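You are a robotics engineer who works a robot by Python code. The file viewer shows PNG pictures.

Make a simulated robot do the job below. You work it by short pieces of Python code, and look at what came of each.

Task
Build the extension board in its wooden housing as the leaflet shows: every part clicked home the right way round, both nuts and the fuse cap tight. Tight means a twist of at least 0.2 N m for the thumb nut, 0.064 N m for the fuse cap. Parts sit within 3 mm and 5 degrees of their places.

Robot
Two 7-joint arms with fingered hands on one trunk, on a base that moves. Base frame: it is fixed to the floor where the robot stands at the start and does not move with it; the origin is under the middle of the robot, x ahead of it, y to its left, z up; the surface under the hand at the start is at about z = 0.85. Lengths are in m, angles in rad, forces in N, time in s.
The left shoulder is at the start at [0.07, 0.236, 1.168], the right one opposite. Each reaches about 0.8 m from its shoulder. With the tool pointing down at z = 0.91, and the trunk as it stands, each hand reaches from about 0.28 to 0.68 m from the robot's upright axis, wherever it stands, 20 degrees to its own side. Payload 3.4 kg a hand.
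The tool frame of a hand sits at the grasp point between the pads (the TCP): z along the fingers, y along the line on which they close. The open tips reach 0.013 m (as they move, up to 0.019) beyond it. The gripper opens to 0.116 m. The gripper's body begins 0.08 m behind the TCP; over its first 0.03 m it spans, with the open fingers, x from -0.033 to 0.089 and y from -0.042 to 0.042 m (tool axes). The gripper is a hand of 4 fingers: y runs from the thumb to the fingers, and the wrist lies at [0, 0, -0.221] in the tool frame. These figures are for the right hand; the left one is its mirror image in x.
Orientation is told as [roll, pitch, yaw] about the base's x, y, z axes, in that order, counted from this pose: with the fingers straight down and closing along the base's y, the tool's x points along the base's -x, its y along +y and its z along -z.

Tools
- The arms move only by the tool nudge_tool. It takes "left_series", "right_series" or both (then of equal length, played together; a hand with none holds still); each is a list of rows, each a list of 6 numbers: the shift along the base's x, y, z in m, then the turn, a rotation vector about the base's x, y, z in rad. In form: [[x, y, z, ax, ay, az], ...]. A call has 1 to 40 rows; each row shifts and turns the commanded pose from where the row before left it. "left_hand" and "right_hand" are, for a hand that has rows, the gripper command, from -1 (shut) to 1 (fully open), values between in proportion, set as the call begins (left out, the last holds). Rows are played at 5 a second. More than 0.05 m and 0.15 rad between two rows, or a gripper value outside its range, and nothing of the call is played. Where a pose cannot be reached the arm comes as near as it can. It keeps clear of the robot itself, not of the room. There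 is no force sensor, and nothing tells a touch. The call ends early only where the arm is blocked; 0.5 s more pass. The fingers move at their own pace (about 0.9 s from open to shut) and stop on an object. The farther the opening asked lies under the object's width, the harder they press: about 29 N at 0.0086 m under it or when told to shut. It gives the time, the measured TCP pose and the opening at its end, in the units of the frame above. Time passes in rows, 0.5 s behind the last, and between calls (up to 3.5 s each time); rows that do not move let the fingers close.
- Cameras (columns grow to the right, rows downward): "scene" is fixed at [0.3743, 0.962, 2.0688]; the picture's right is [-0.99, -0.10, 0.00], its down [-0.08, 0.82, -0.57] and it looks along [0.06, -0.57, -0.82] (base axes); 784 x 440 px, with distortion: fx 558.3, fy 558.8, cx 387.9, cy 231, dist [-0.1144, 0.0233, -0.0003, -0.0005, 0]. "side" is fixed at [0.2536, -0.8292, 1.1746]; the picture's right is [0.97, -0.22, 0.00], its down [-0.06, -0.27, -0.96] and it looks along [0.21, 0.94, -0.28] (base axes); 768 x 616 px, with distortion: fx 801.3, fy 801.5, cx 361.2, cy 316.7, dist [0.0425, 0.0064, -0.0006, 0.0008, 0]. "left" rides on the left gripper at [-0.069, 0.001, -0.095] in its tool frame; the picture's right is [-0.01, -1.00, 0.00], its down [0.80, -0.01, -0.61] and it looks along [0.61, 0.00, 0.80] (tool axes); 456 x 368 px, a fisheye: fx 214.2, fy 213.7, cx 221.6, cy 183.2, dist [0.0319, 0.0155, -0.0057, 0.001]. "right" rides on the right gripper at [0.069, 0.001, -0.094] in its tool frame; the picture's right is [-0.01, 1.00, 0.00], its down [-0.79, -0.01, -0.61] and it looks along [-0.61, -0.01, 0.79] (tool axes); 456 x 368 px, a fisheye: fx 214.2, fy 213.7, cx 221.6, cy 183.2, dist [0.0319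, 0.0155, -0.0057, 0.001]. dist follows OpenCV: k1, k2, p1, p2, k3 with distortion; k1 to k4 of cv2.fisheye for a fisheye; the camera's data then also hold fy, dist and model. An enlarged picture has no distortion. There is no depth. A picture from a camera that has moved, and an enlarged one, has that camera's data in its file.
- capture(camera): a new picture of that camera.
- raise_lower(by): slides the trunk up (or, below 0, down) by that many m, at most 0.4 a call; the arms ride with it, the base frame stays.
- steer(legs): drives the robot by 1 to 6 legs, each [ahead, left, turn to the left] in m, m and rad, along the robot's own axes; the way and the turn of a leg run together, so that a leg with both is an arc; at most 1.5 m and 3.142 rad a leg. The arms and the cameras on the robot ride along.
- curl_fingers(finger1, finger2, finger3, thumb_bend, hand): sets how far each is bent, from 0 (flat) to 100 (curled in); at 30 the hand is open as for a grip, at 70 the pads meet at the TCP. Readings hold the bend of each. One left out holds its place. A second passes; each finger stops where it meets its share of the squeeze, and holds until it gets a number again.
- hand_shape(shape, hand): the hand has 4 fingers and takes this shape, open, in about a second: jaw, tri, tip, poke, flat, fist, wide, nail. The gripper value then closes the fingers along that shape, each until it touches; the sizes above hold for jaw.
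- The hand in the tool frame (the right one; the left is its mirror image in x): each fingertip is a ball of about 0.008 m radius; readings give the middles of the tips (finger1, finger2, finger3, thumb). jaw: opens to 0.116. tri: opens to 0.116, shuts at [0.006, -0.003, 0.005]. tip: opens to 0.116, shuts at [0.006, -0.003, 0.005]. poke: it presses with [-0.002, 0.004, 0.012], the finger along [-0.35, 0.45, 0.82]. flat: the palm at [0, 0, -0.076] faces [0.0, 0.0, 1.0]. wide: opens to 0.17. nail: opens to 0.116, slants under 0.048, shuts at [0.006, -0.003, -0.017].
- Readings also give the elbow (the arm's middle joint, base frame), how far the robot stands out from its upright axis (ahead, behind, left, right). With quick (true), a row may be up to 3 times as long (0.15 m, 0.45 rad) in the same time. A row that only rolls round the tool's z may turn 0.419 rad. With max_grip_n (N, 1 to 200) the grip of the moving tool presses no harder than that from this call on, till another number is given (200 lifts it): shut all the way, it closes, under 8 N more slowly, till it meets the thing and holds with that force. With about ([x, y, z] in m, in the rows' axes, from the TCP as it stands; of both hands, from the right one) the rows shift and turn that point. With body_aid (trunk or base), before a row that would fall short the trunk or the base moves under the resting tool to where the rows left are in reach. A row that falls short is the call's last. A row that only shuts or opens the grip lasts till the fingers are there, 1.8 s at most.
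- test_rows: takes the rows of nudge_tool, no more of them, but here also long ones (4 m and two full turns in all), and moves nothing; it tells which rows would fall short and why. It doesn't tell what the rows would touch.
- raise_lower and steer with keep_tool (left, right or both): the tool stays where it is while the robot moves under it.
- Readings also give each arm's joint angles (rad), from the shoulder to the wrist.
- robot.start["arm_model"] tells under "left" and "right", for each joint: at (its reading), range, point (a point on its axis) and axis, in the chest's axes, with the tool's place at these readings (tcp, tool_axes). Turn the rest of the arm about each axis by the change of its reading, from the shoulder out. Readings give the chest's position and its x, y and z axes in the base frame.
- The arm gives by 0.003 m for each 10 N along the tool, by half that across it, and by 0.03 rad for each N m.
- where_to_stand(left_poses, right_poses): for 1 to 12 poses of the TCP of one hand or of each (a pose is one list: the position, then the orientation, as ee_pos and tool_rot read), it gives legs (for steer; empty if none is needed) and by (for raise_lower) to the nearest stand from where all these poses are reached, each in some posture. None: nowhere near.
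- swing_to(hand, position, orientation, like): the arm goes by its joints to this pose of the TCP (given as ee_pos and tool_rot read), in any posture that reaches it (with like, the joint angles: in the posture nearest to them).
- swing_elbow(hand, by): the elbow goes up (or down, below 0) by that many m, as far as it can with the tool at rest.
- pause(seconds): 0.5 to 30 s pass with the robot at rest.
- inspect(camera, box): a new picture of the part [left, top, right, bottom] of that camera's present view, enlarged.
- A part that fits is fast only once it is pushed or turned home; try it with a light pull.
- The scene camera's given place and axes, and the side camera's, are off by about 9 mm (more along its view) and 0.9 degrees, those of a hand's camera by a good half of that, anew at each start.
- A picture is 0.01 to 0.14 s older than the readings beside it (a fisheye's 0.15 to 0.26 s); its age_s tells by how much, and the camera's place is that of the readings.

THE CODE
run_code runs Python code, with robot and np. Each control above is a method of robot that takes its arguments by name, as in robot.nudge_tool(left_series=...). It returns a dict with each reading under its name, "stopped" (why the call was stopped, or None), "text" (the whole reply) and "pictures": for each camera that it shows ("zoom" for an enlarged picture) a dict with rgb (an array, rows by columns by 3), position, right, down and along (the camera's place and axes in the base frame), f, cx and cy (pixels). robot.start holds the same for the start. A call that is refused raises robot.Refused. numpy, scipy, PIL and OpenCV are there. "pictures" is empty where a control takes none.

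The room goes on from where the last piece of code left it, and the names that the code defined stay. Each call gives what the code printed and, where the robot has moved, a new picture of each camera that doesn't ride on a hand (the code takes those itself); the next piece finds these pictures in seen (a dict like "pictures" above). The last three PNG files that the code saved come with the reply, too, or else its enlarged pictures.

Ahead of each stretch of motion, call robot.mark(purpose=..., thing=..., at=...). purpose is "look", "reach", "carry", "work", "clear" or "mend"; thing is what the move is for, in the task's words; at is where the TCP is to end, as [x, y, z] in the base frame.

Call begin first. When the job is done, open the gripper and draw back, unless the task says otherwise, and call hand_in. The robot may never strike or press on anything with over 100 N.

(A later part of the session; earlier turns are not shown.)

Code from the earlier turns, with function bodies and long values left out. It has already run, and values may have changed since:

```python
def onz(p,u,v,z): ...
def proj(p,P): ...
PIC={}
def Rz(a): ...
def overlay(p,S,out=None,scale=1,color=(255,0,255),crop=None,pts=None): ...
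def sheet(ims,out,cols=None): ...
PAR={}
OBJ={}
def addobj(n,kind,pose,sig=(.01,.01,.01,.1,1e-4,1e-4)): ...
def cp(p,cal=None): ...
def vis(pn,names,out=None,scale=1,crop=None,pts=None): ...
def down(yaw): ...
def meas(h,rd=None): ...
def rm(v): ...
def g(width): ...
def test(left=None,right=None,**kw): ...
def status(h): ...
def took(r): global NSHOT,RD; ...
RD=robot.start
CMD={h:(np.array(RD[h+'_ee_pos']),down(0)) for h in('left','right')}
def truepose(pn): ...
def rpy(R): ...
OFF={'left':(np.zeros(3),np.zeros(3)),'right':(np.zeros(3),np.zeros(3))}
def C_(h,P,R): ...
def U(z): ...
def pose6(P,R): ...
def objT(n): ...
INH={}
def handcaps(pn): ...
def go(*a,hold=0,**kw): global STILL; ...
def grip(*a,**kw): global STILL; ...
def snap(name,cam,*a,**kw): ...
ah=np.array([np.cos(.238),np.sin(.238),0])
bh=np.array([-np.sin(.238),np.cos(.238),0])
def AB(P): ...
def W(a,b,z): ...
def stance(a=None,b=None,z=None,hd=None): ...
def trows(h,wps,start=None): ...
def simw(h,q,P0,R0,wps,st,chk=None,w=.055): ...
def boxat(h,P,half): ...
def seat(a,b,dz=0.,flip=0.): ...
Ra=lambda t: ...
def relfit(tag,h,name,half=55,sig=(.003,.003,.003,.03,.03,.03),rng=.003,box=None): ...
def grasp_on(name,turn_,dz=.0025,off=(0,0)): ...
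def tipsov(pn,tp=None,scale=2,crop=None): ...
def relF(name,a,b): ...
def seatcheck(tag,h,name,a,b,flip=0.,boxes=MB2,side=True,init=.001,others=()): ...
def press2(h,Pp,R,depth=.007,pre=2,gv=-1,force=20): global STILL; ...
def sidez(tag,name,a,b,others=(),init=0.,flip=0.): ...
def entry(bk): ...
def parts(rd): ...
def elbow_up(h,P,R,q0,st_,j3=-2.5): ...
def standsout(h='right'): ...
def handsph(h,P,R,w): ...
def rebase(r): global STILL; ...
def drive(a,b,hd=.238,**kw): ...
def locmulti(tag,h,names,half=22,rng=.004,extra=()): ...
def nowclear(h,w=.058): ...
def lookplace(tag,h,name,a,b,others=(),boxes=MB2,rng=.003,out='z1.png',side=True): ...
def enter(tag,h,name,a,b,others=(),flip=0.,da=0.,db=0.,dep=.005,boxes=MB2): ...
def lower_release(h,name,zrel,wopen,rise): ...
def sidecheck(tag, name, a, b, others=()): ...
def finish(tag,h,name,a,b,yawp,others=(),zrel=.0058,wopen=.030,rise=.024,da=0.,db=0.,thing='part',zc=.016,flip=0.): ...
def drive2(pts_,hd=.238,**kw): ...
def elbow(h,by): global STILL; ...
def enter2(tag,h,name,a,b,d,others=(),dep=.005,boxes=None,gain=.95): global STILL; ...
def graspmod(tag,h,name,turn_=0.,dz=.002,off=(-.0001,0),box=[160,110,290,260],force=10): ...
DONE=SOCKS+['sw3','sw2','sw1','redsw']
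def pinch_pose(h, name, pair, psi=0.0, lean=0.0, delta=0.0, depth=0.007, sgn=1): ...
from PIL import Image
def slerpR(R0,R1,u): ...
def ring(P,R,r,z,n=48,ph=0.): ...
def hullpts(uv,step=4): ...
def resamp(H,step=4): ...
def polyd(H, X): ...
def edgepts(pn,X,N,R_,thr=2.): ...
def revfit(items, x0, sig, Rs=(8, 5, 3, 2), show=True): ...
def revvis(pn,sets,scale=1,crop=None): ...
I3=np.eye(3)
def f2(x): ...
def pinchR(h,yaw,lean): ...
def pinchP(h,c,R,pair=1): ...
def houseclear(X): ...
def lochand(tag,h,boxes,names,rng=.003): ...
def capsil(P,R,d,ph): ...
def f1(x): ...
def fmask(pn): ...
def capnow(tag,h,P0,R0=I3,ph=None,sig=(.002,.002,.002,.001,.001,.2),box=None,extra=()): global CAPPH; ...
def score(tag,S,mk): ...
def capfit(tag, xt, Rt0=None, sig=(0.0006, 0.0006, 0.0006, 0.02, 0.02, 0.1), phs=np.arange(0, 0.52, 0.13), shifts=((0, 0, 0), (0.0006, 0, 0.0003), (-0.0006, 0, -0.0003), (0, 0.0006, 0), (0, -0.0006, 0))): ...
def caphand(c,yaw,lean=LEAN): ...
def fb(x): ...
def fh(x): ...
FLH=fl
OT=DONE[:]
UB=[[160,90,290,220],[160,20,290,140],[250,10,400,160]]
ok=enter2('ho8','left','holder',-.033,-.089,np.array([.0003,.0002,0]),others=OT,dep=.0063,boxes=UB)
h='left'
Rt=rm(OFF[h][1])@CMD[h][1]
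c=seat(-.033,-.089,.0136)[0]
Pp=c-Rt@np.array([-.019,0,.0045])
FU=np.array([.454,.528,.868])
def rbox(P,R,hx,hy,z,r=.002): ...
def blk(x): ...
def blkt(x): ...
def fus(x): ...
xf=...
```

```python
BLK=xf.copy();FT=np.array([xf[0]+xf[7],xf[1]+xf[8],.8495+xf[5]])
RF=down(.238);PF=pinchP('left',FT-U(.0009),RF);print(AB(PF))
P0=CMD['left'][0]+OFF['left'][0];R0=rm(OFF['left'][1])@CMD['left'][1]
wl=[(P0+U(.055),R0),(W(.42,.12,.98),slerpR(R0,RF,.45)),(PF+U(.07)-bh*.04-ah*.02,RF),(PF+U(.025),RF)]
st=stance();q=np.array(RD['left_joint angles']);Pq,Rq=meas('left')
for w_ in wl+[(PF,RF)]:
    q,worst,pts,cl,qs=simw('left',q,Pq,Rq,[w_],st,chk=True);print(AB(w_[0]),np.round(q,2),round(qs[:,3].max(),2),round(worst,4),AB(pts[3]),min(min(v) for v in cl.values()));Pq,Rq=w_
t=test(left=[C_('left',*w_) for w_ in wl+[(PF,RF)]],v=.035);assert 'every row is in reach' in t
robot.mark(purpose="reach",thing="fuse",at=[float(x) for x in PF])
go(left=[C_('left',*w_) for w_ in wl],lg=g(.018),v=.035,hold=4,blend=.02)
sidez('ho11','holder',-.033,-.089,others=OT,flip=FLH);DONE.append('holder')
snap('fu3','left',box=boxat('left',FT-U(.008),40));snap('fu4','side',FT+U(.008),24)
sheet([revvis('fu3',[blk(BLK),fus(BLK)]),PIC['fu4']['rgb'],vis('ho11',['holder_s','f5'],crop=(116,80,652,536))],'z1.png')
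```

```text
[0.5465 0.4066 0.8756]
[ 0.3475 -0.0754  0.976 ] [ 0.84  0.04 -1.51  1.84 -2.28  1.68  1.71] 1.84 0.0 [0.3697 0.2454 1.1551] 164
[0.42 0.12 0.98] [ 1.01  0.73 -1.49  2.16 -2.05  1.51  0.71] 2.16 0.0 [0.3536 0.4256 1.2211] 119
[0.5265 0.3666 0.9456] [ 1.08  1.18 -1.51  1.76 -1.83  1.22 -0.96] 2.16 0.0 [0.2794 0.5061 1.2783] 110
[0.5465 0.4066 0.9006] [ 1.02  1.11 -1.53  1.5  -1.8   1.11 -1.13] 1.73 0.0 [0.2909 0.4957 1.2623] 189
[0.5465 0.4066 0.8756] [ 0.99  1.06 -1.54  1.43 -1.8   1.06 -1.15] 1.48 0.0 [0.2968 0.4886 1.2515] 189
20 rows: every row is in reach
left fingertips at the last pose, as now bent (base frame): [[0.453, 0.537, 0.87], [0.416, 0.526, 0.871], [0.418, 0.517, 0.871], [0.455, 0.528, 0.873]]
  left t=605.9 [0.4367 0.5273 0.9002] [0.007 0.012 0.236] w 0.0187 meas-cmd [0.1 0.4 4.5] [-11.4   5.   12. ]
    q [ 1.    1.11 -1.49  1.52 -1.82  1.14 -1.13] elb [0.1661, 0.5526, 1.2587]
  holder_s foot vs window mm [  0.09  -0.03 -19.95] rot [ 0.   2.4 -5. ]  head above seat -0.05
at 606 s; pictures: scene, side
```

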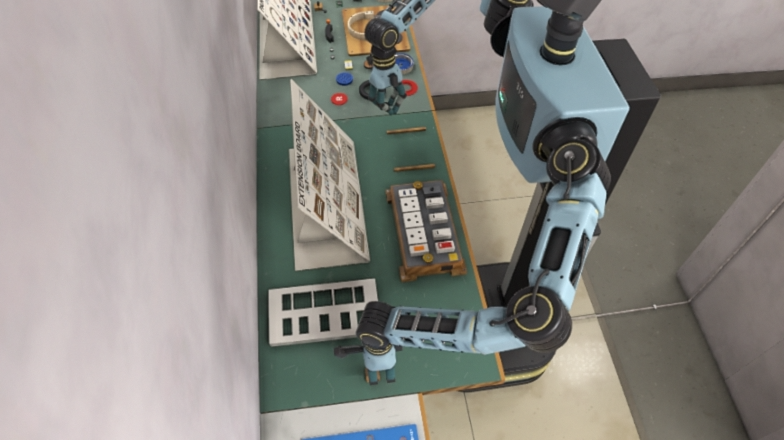

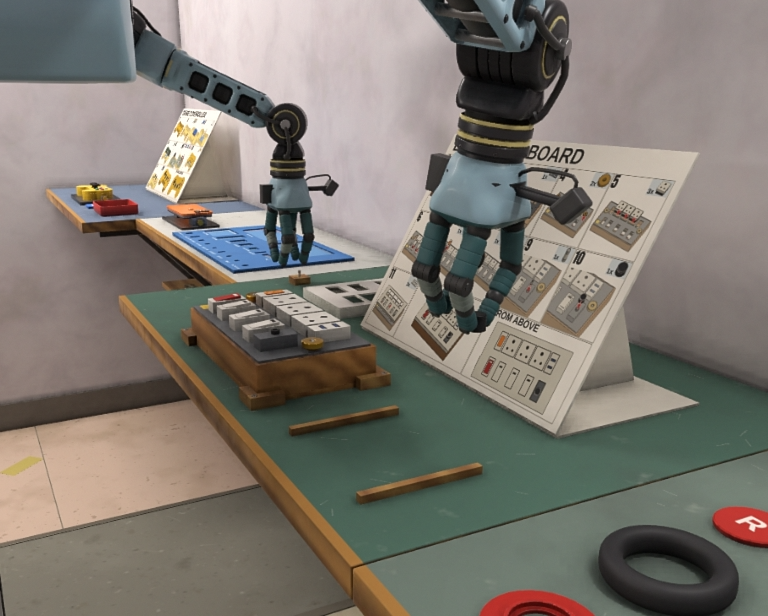

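```python
def shifted(fn,x): return fn(BLK)+x[:3]
def blkfit(tag,box=None,sig=(.002,.002,.002,.02)):
    # where the block seems to be for the hand camera: gives the hand's true place
    snap(tag,'left',box=box or boxat('left',FT-U(.008),42));handcaps(tag);fm=fmask(tag);c=np.r_[BLK[:2],.8495]
    mv=lambda S,x:(S-c)@Rz(x[3]).T+c+x[:3]
    x=revfit([(tag,lambda x:mv(blkt(BLK),x),fm,1.),(tag,lambda x:mv(blk(BLK),x),fm,1.)],[0,0,0,0],sig,Rs=(16,10,6,3,2))
    Pt,Rt=truepose(tag);print(' block seems shifted by',np.round(x*1000,2),' fuse top in tool',np.round(Rt.T@(FT+x[:3]-Pt)*1000,2))
    return x,Pt,Rt,revvis(tag,[mv(blkt(BLK),x),mv(blk(BLK),x),mv(fus(BLK),x)])
x,Pt,Rt,im=blkfit('fu5');print(Pt-x[:3],rpy(Rt),Pt-x[:3]-CMD['left'][0],RD['left_fingertips'])
sheet([im,PIC['fu4']['rgb']],'z1.png')
```

```text
revfit [('fu5', 246, 0.01), ('fu5', 260, 0.01)] +- [0.01 0.01 0.04 0.63]
 block seems shifted by [ 0.9  -1.54  1.39  0.29]  fuse top in tool [-18.63  -2.26  28.54]
[0.4355 0.5262 0.9008] [0.0054 0.0129 0.2357] [-0.0012 -0.0007  0.0051] [[-0.019, 0.0172, 0.0045], [0.0191, 0.0167, 0.0049], [0.0192, -0.0173, 0.0053], [-0.0189, -0.0174, 0.0038]]
at 606 s; pictures: z1.png
```

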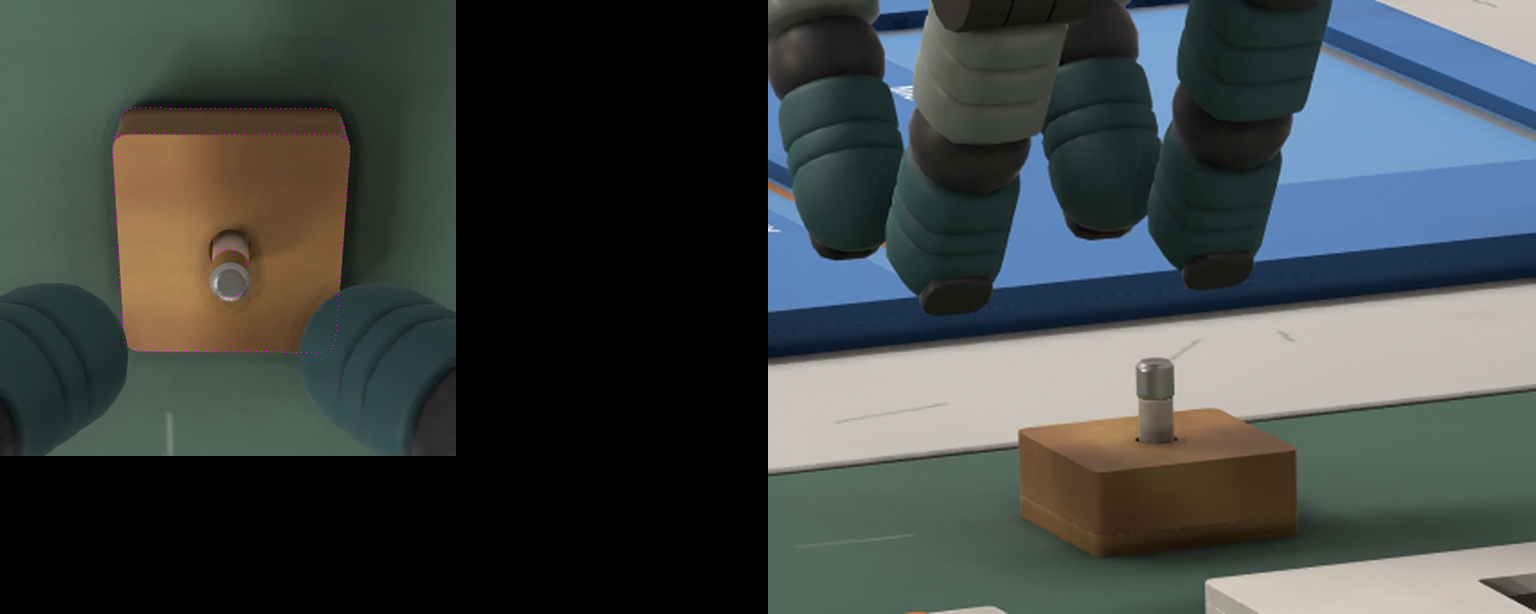

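```python
cur=Rt.T@(FT+x[:3]-Pt);dv=Rt@(cur-np.array([-.019,0,.0046]))
go(left=[(CMD['left'][0]+dv,None)],v=.007,hold=4)
x,Pt,Rt,im=blkfit('fu6',box=[180,100,270,190]);print(RD['left_fingertips'],rpy(Rt));snap('fu7','side',FT-U(.002),14)
sheet([im,tipsov('fu6',scale=1),PIC['fu7']['rgb']],'z1.png')
```

```text
left t=607.9 [0.4372 0.5218 0.8765] [0.007 0.012 0.236] w 0.0187 meas-cmd [ 0.7 -2.9  4.7] [-11.4   5.   12. ]
    q [ 0.96  1.07 -1.5   1.46 -1.83  1.09 -1.13] elb [0.1727, 0.5472, 1.2479]
  revfit [('fu6', 221, 0.23), ('fu6', 238, 0.02)] +- [0.01 0.01 0.03 0.67]
 block seems shifted by [ 1.05 -0.13 -0.24  1.68]  fuse top in tool [-19.09   1.59   4.09]
[[-0.019, 0.0172, 0.0045], [0.0191, 0.0167, 0.0049], [0.0192, -0.0173, 0.0053], [-0.0189, -0.0174, 0.0038]] [0.008  0.0128 0.2365]
at 608 s; pictures: scene, side
```

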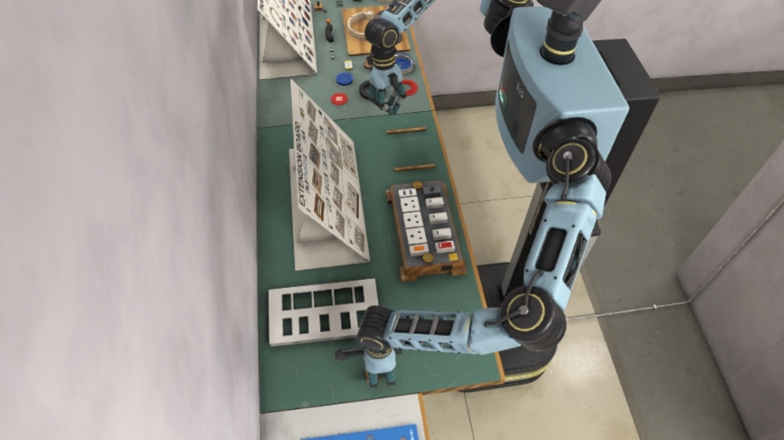

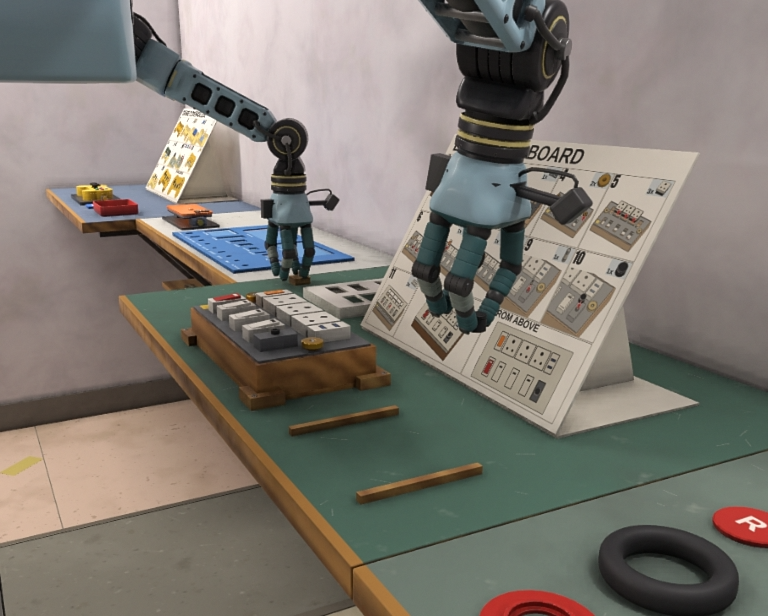

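```python
sheet([im,tipsov('fu6',scale=1),PIC['fu7']['rgb']],'z3.png')
```

```text
at 608 s; pictures: none, as the robot has not moved
```

```python
import os
print(os.getcwd(),[ (f,os.path.getsize(f)) for f in os.listdir('.') if f.startswith('z')], len(os.listdir('.')))
print([np.asarray(a).shape for a in (im,tipsov('fu6',scale=1),PIC['fu7']['rgb'])])
Image.fromarray(np.asarray(PIC['fu7']['rgb'])).save('z1.png');Image.fromarray(np.asarray(tipsov('fu6',scale=2))).save('z2.png')
```

```text
/workdir/runs/start0 [('z0.png', 69), ('z3.png', 725725), ('z1.png', 725725), ('z2.png', 789236)] 22
[(456, 456, 3), (456, 456, 3), (614, 768, 3)]
at 608 s; pictures: z1.png, z2.png
```

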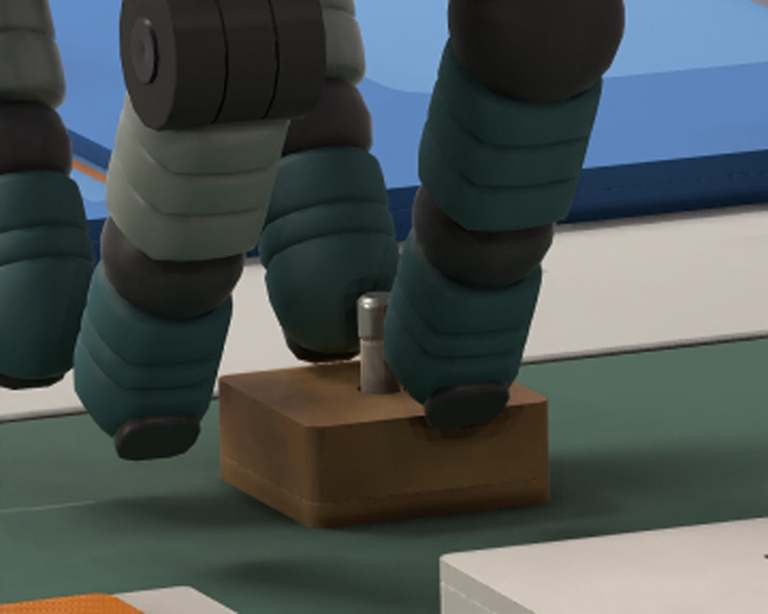

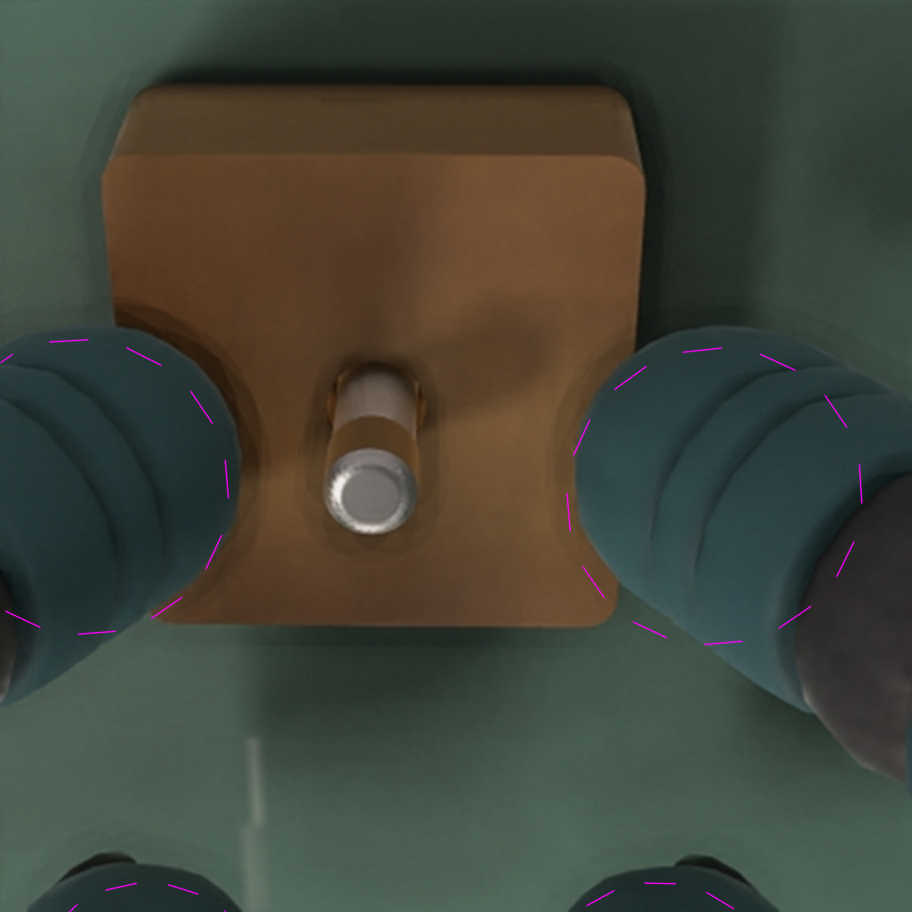

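```python
Ptrue=Pt-x[:3];c=cp(PIC['fu7'])
def hit(c,u,v,P,n):
    X=onz(c,u,v,.85);o=np.array(c['position']);d=X-o;return o+d*((P-o)@n)/(d@n)
for y0 in (.017,.019,.021):
    out=[]
    for (u,v),s in (((466,426),-1),((324,359),1),((158,459),-1),((30,387),1)):
        X=hit(c,u,v,Ptrue+Rt[:,1]*s*y0,Rt[:,1]);out.append(np.round(np.r_[Rt.T@(X-Ptrue),X[2]-.8495-BLK[4]]*1000,1).tolist())
    print(y0,out)
print(proj(c,np.array([FT,FT-U(.011)])))
a=overlay(PIC['fu7'],[],scale=2,crop=(200,230,570,480));Image.fromarray(np.clip(np.asarray(a)*1.6,0,255).astype(np.uint8)).save('z1.png')
```

```text
0.017 [[-22.0, -17.0, 15.8, -1.0], [-18.3, 17.0, 14.7, 0.4], [15.6, -17.0, 16.0, -0.8], [18.1, 17.0, 14.6, 0.9]]
0.019 [[-21.2, -19.0, 15.2, -0.5], [-19.1, 19.0, 15.2, -0.1], [16.4, -19.0, 15.5, -0.3], [17.4, 19.0, 15.1, 0.4]]
0.021 [[-20.4, -21.0, 14.7, 0.0], [-19.9, 21.0, 15.7, -0.6], [17.1, -21.0, 15.0, 0.2], [16.6, 21.0, 15.6, -0.1]]
[[379.4909 295.9186]
 [381.8543 389.093 ]]
at 608 s; pictures: z1.png
```

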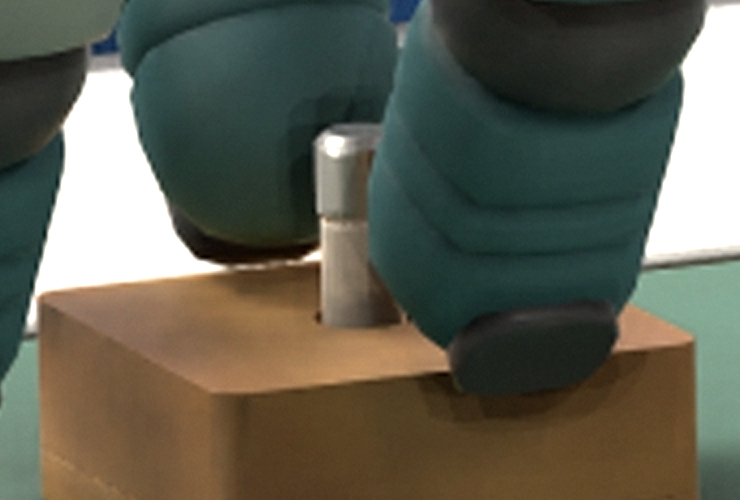

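```python
dv=Rt@np.array([.0009,.0016,-.0012])
rows=[[*dv,0,0,0],[0.]*6,[0.]*6]
r=robot.nudge_tool(left_series=[[float(v) for v in w_] for w_ in rows]);took(r);CMD['left']=(CMD['left'][0]+dv,CMD['left'][1])
grip('left',g(.009));status('left')
x,Pt,Rt,im=blkfit('fu8',box=[180,100,270,190]);print(RD['left_fingertips'],rpy(Rt));snap('fu9','side',FT-U(.002),14)
Image.fromarray(np.clip(np.asarray(PIC['fu9']['rgb'])*1.5,0,255).astype(np.uint8)).save('z1.png');Image.fromarray(np.asarray(tipsov('fu8',scale=2))).save('z2.png')
```

```text
left t=610.2 [0.4366 0.5252 0.8771] [0.007 0.012 0.236] w 0.0082 meas-cmd [ 1.4 -0.8  4.1] [-11.4   5.   12. ]
  left t=610.2 [0.4366 0.5252 0.8771] [0.007 0.012 0.236] w 0.0082 meas-cmd [ 1.4 -0.8  4.1] [-11.4   5.   12. ]
  revfit [('fu8', 194, 0.23), ('fu8', 210, 0.03)] +- [0.01 0.01 0.03 0.79]
 block seems shifted by [-0.04  0.83  0.36 -0.49]  fuse top in tool [-19.75   0.12   5.14]
[[-0.019, 0.0132, 0.0048], [0.0187, 0.0126, 0.0038], [0.0184, -0.0118, 0.0038], [-0.0183, -0.0138, 0.0053]] [0.0079 0.0123 0.2362]
at 610 s; pictures: scene, side, z1.png, z2.png
```

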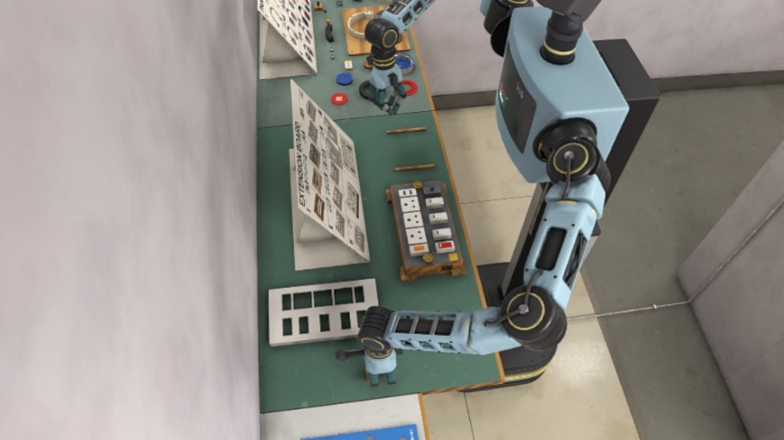

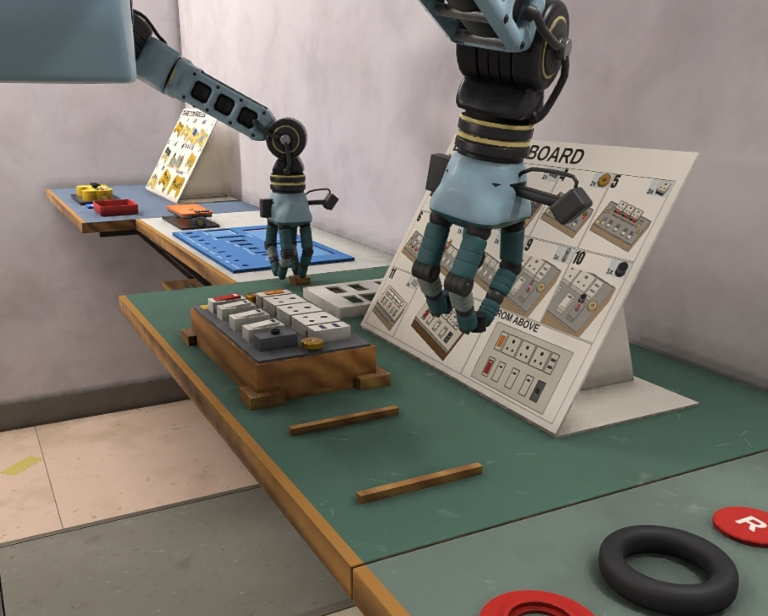

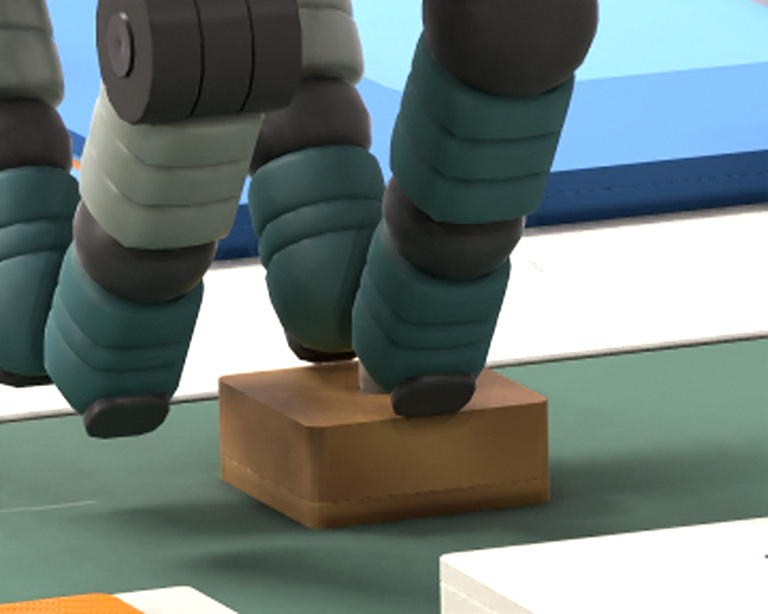

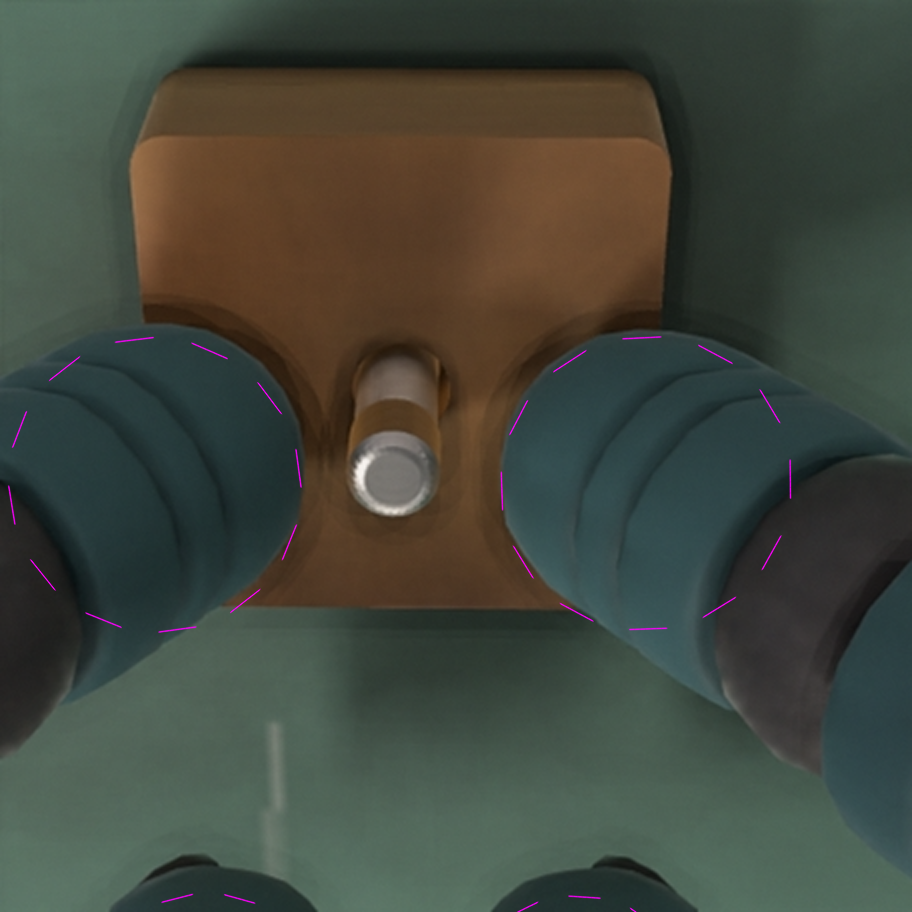

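```python
grip('left',-1,force=5,rows=4)
print(RD['left_fingertips'],RD['left_width'])
x,Pt,Rt,im=blkfit('fu10',box=[180,100,270,190]);snap('fu11','side',FT-U(.002),14)
Image.fromarray(np.clip(np.asarray(PIC['fu11']['rgb'])*1.5,0,255).astype(np.uint8)).save('z1.png');Image.fromarray(np.asarray(tipsov('fu10',scale=2))).save('z2.png')
```

```text
left t=611.9 [0.4366 0.5253 0.8774] [0.007 0.01  0.236] w 0.0001 meas-cmd [ 1.4 -0.7  4.4] [-11.   3.  12.]
[[-0.0192, 0.0075, 0.0053], [0.0197, 0.007, 0.0044], [0.0193, -0.0052, 0.0031], [-0.0179, -0.0087, 0.0051]] 0.0001
  revfit [('fu10', 170, 0.23), ('fu10', 188, 0.02)] +- [0.01 0.01 0.04 0.78]
 block seems shifted by [ 0.28  0.75  0.57 -0.36]  fuse top in tool [-20.01  -0.03   5.21]
at 612 s; pictures: scene, side, z1.png, z2.png
```

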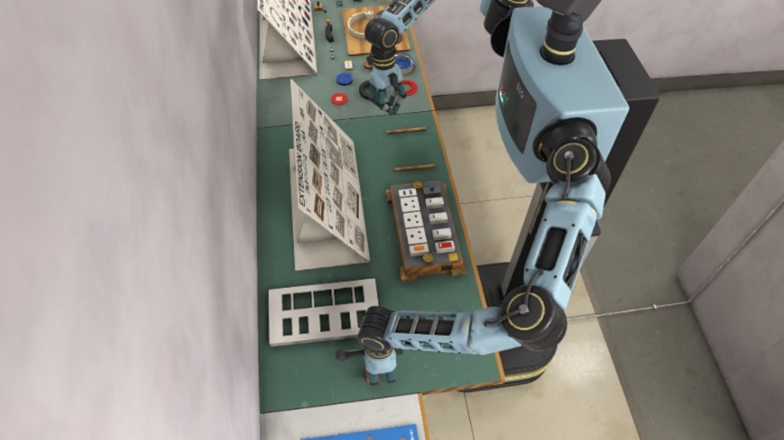

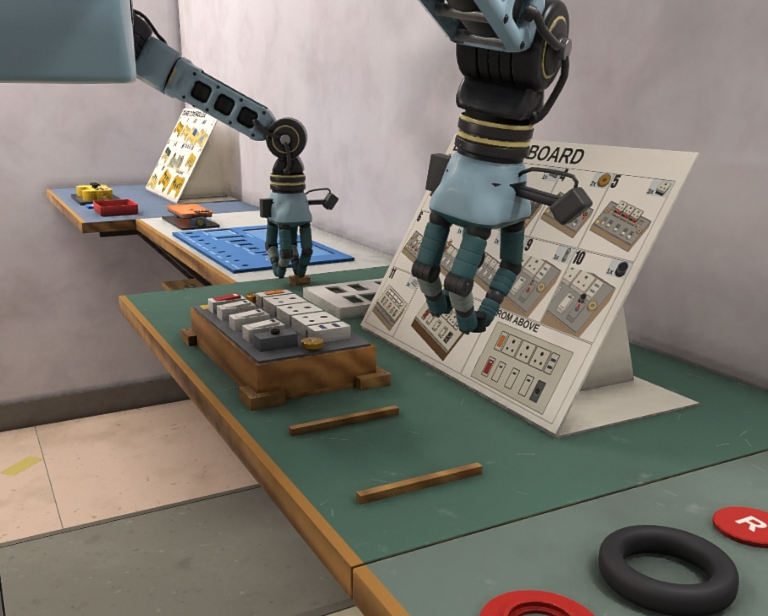

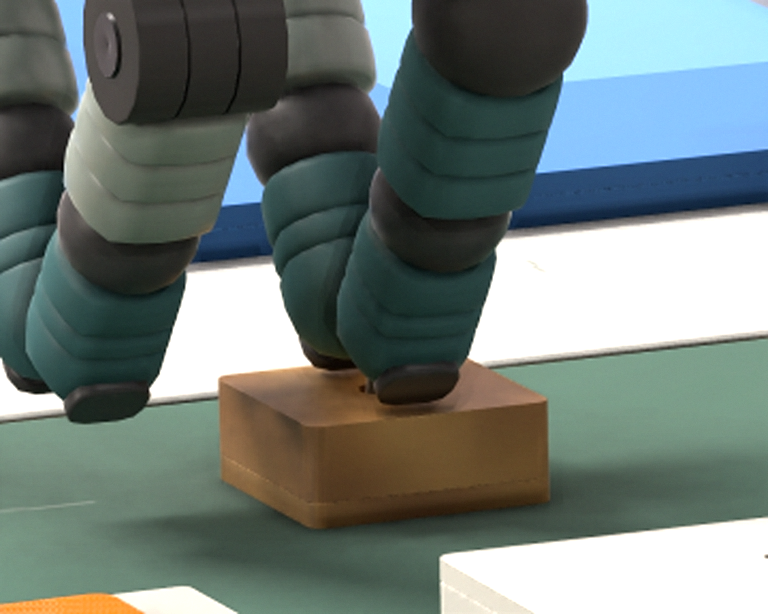

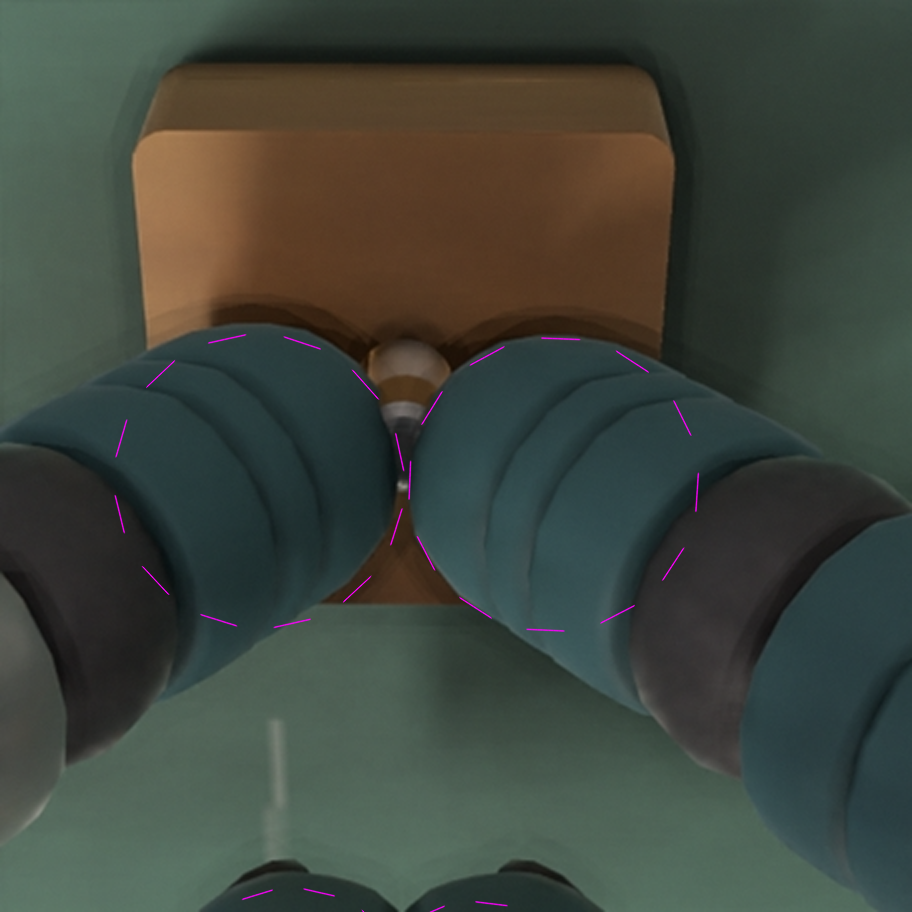

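```python
snap('fu12','left',box=[200,120,240,160]);print(RD['left_fingertips'])
Pt,Rt=truepose('fu12');S=[ring(Pt+Rt@np.array([xx,-.0004,.0052]),Rt,.0025,0) for xx in(-.020,)]
a=revvis('fu12',S,2);Image.fromarray(np.clip(a*1.8,0,255).astype(np.uint8)).save('z1.png')
snap('fu13','scene',FT,9);Image.fromarray(np.asarray(PIC['fu13']['rgb'])).save('z2.png')
```

```text
[[-0.0192, 0.0075, 0.0053], [0.0197, 0.007, 0.0044], [0.0193, -0.0052, 0.0031], [-0.0179, -0.0087, 0.0051]]
at 612 s; pictures: z1.png, z2.png
```

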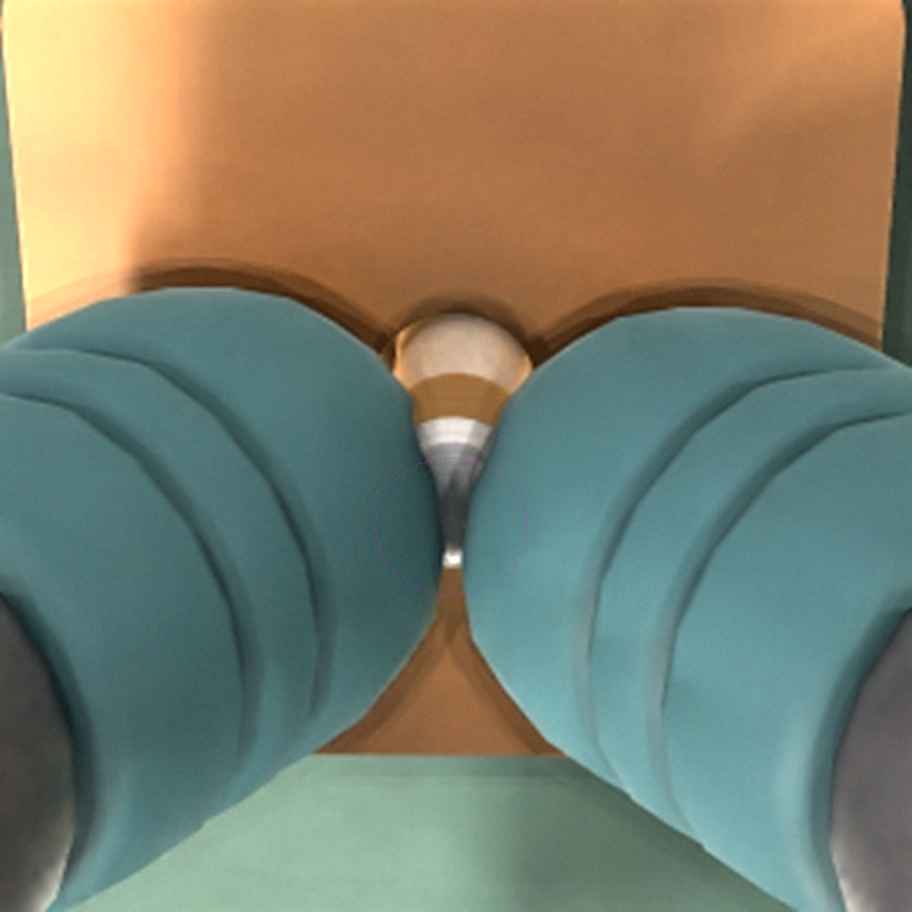

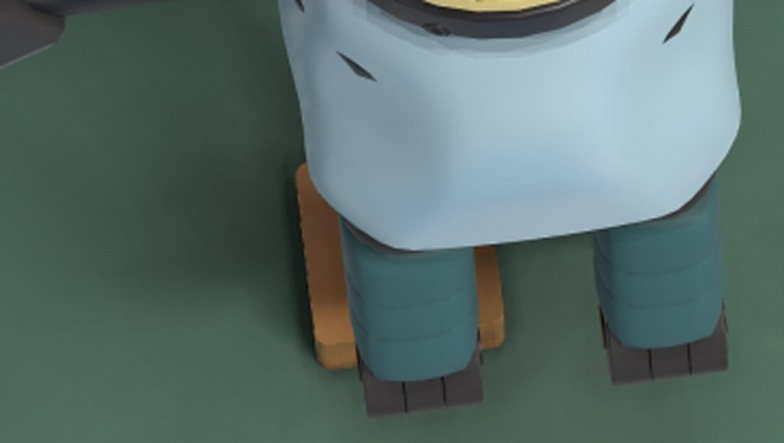

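```python
robot.mark(purpose="mend",thing="fuse",at=[float(v) for v in PF])
grip('left',g(.0075))
dv=Rt@np.array([-.0011,0,.0005])
r=robot.nudge_tool(left_series=[[float(v) for v in [*dv,0,0,0]],[0.]*6,[0.]*6]);took(r);CMD['left']=(CMD['left'][0]+dv,CMD['left'][1]);STILL=True;status('left')
x,Pt,Rt,im=blkfit('fu14',box=[180,100,270,190]);print(RD['left_fingertips'])
def fusetop(tag,x0=(-.019,0),z=.0047):
    snap(tag,'left',box=[200,120,240,160]);Pt,Rt=truepose(tag)
    f=lambda x:ring(Pt+Rt@np.array([x[0],x[1],z]),Rt,.00235,0)
    xx=revfit([(tag,f,None,1.)],x0,[.001,.001],Rs=(20,12,6,3));print(' fuse top',np.round(xx*1000,2));return xx,np.clip(revvis(tag,[f(xx)],1)*1.6,0,255).astype(np.uint8)
xx,im2=fusetop('fu15',z=(Rt.T@(FT+x[:3]-Pt))[2]);snap('fu16','side',FT-U(.002),14)
sheet([im2,np.clip(np.asarray(PIC['fu16']['rgb'])*1.5,0,255).astype(np.uint8)],'z1.png')
```

```text
left t=613.0 [0.4365 0.5252 0.8772] [0.007 0.012 0.236] w 0.0087 meas-cmd [ 1.3 -0.8  4.2] [-11.4   5.   12. ]
  left t=613.7 [0.4362 0.5248 0.8759] [0.007 0.012 0.236] w 0.008 meas-cmd [-0.1 -1.5  3.4] [-11.4   5.   12. ]
  revfit [('fu14', 184, 0.23), ('fu14', 202, 0.22)] +- [0.01 0.01 0.04 0.78]
 block seems shifted by [ 1.14  1.1  -0.32  3.92]  fuse top in tool [-19.22  -0.08   4.72]
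[[-0.0184, 0.0116, 0.0038], [0.0181, 0.0112, 0.0039], [0.0196, -0.0123, 0.0042], [-0.0183, -0.0122, 0.0052]]
  revfit [('fu15', 69, 0.94)] +- [0.02 0.01]
 fuse top [-19.07  -0.76]
at 614 s; pictures: scene, side, z1.png
```

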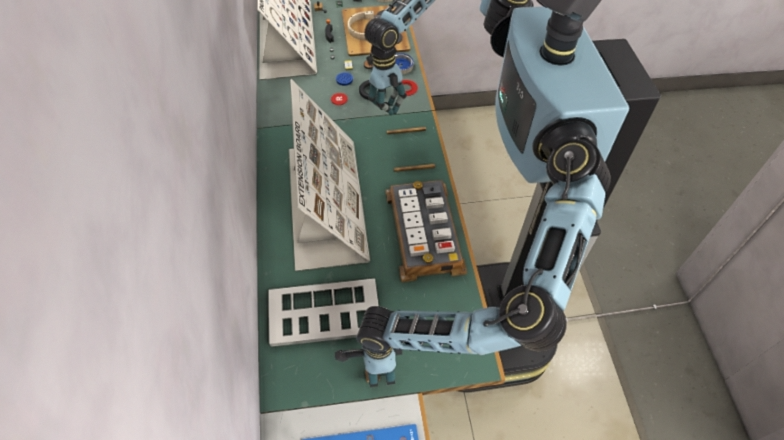

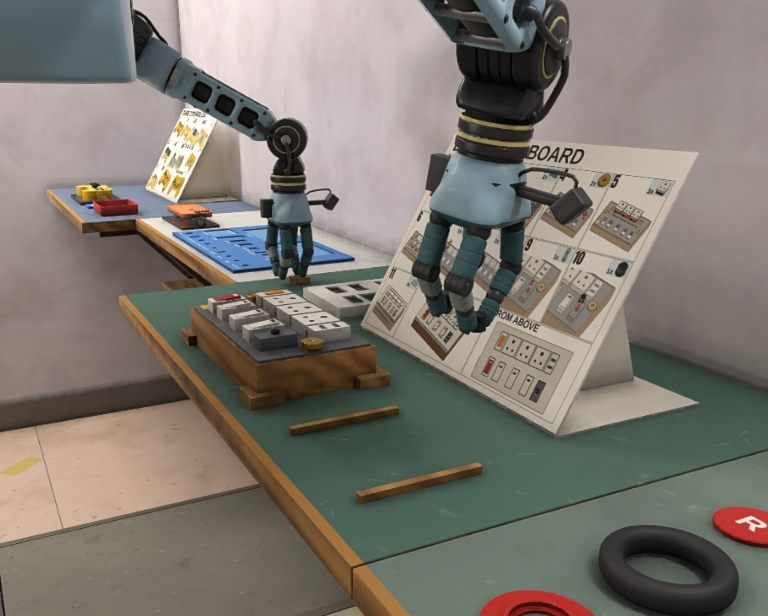

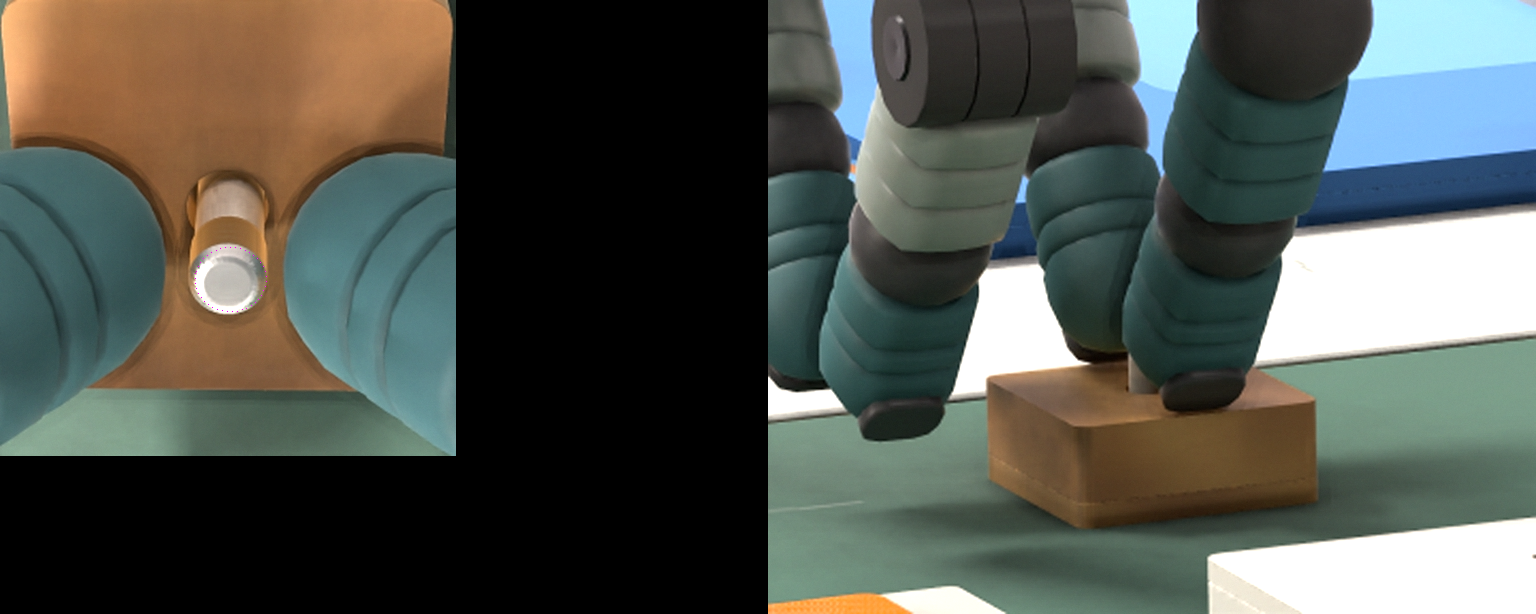

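```python
grip('left',-1,force=5,rows=4);print(RD['left_fingertips'])
snap('fu17','left',box=[200,120,240,160]);Pt,Rt=truepose('fu17');S=[ring(Pt+Rt@np.array([-.019,-.0005,.0047]),Rt,.0025,0)]
a=revvis('fu17',S,2);Image.fromarray(np.clip(a*1.8,0,255).astype(np.uint8)).save('z1.png')
```

```text
left t=615.0 [0.4362 0.5247 0.876 ] [0.007 0.012 0.236] w 0.0002 meas-cmd [-0.1 -1.6  3.5] [-11.4   5.   12. ]
[[-0.0188, 0.0086, 0.0054], [0.0198, 0.0069, 0.0045], [0.0191, -0.0055, 0.0043], [-0.0193, -0.0088, 0.0047]]
at 615 s; pictures: scene, side, z1.png
```

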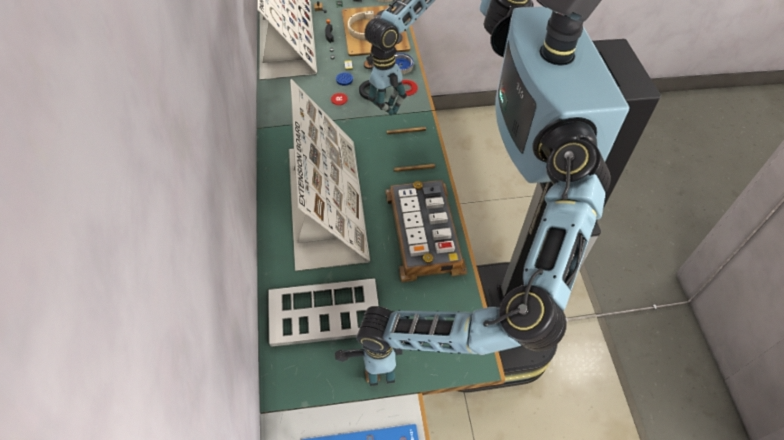

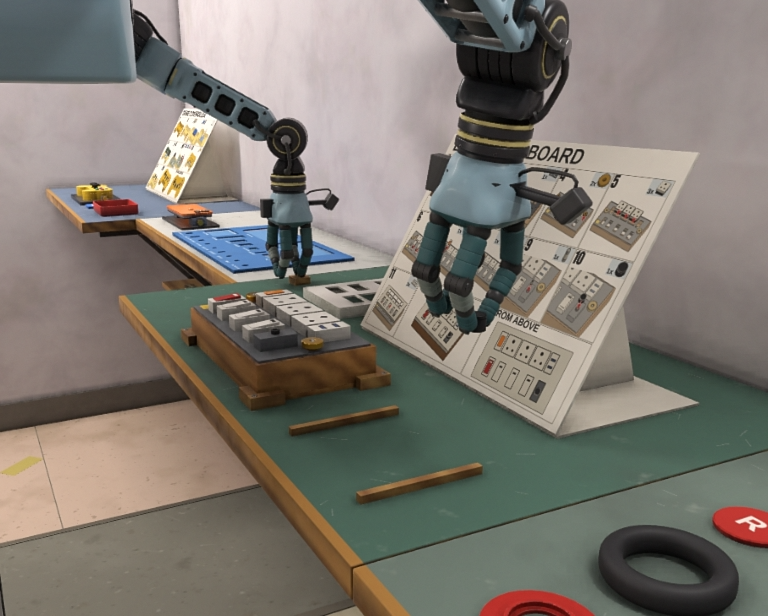

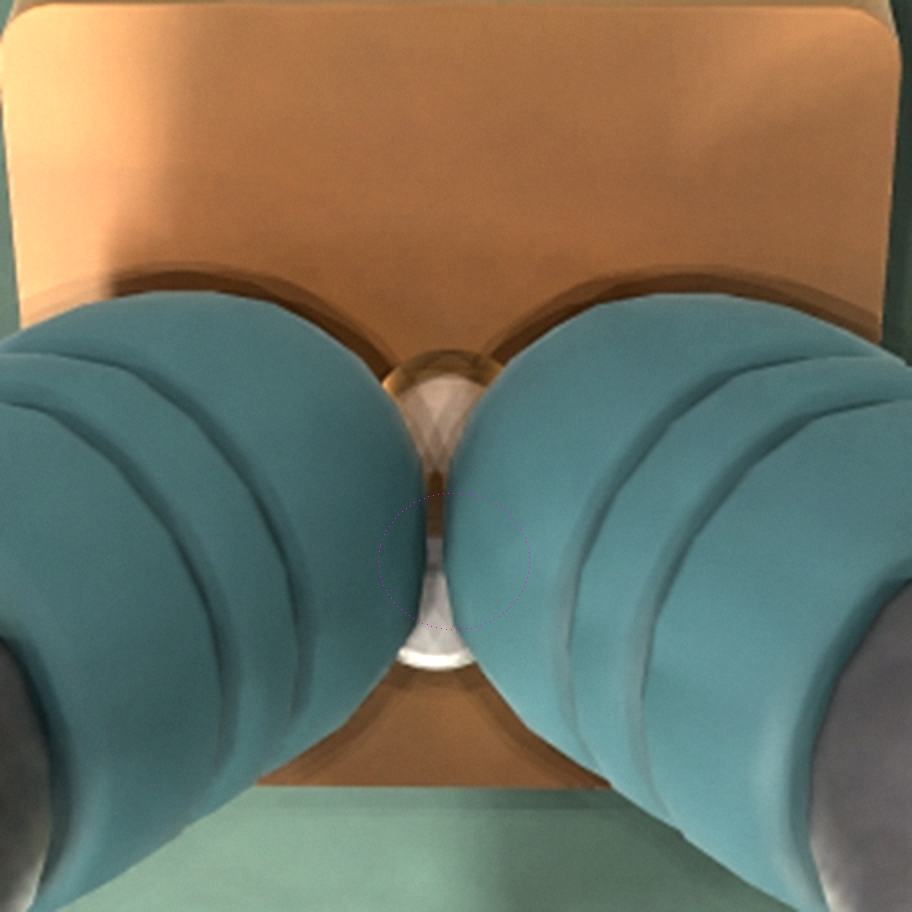

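```python
robot.mark(purpose="carry",thing="fuse",at=[float(v) for v in pinchP('left',seat(-.033,-.089,.016)[0],RF)])
go(left=[(CMD['left'][0]+U(.0035),None)],v=.002,hold=3);print(RD['left_fingertips'])
snap('fu18','left',box=[200,120,240,160]);Pt,Rt=truepose('fu18');S=[ring(Pt+Rt@np.array([-.019,-.0005,.0047]),Rt,.0025,0)]
a=revvis('fu18',S,2);Image.fromarray(np.clip(a*1.8,0,255).astype(np.uint8)).save('z1.png')
snap('fu19','side',FT-U(.002),14);Image.fromarray(np.clip(np.asarray(PIC['fu19']['rgb'])*1.5,0,255).astype(np.uint8)).save('z2.png')
```

```text
left t=616.3 [0.436  0.5242 0.8789] [0.007 0.01  0.236] w 0.0002 meas-cmd [-0.3 -2.1  2.9] [-11.   3.  12.]
    q [ 1.01  1.08 -1.55  1.47 -1.81  1.09 -1.13] elb [0.1706, 0.5496, 1.2528]
[[-0.0188, 0.0086, 0.0054], [0.0198, 0.0069, 0.0045], [0.0191, -0.0055, 0.0043], [-0.0193, -0.0088, 0.0047]]
at 616 s; pictures: scene, side, z1.png, z2.png
```

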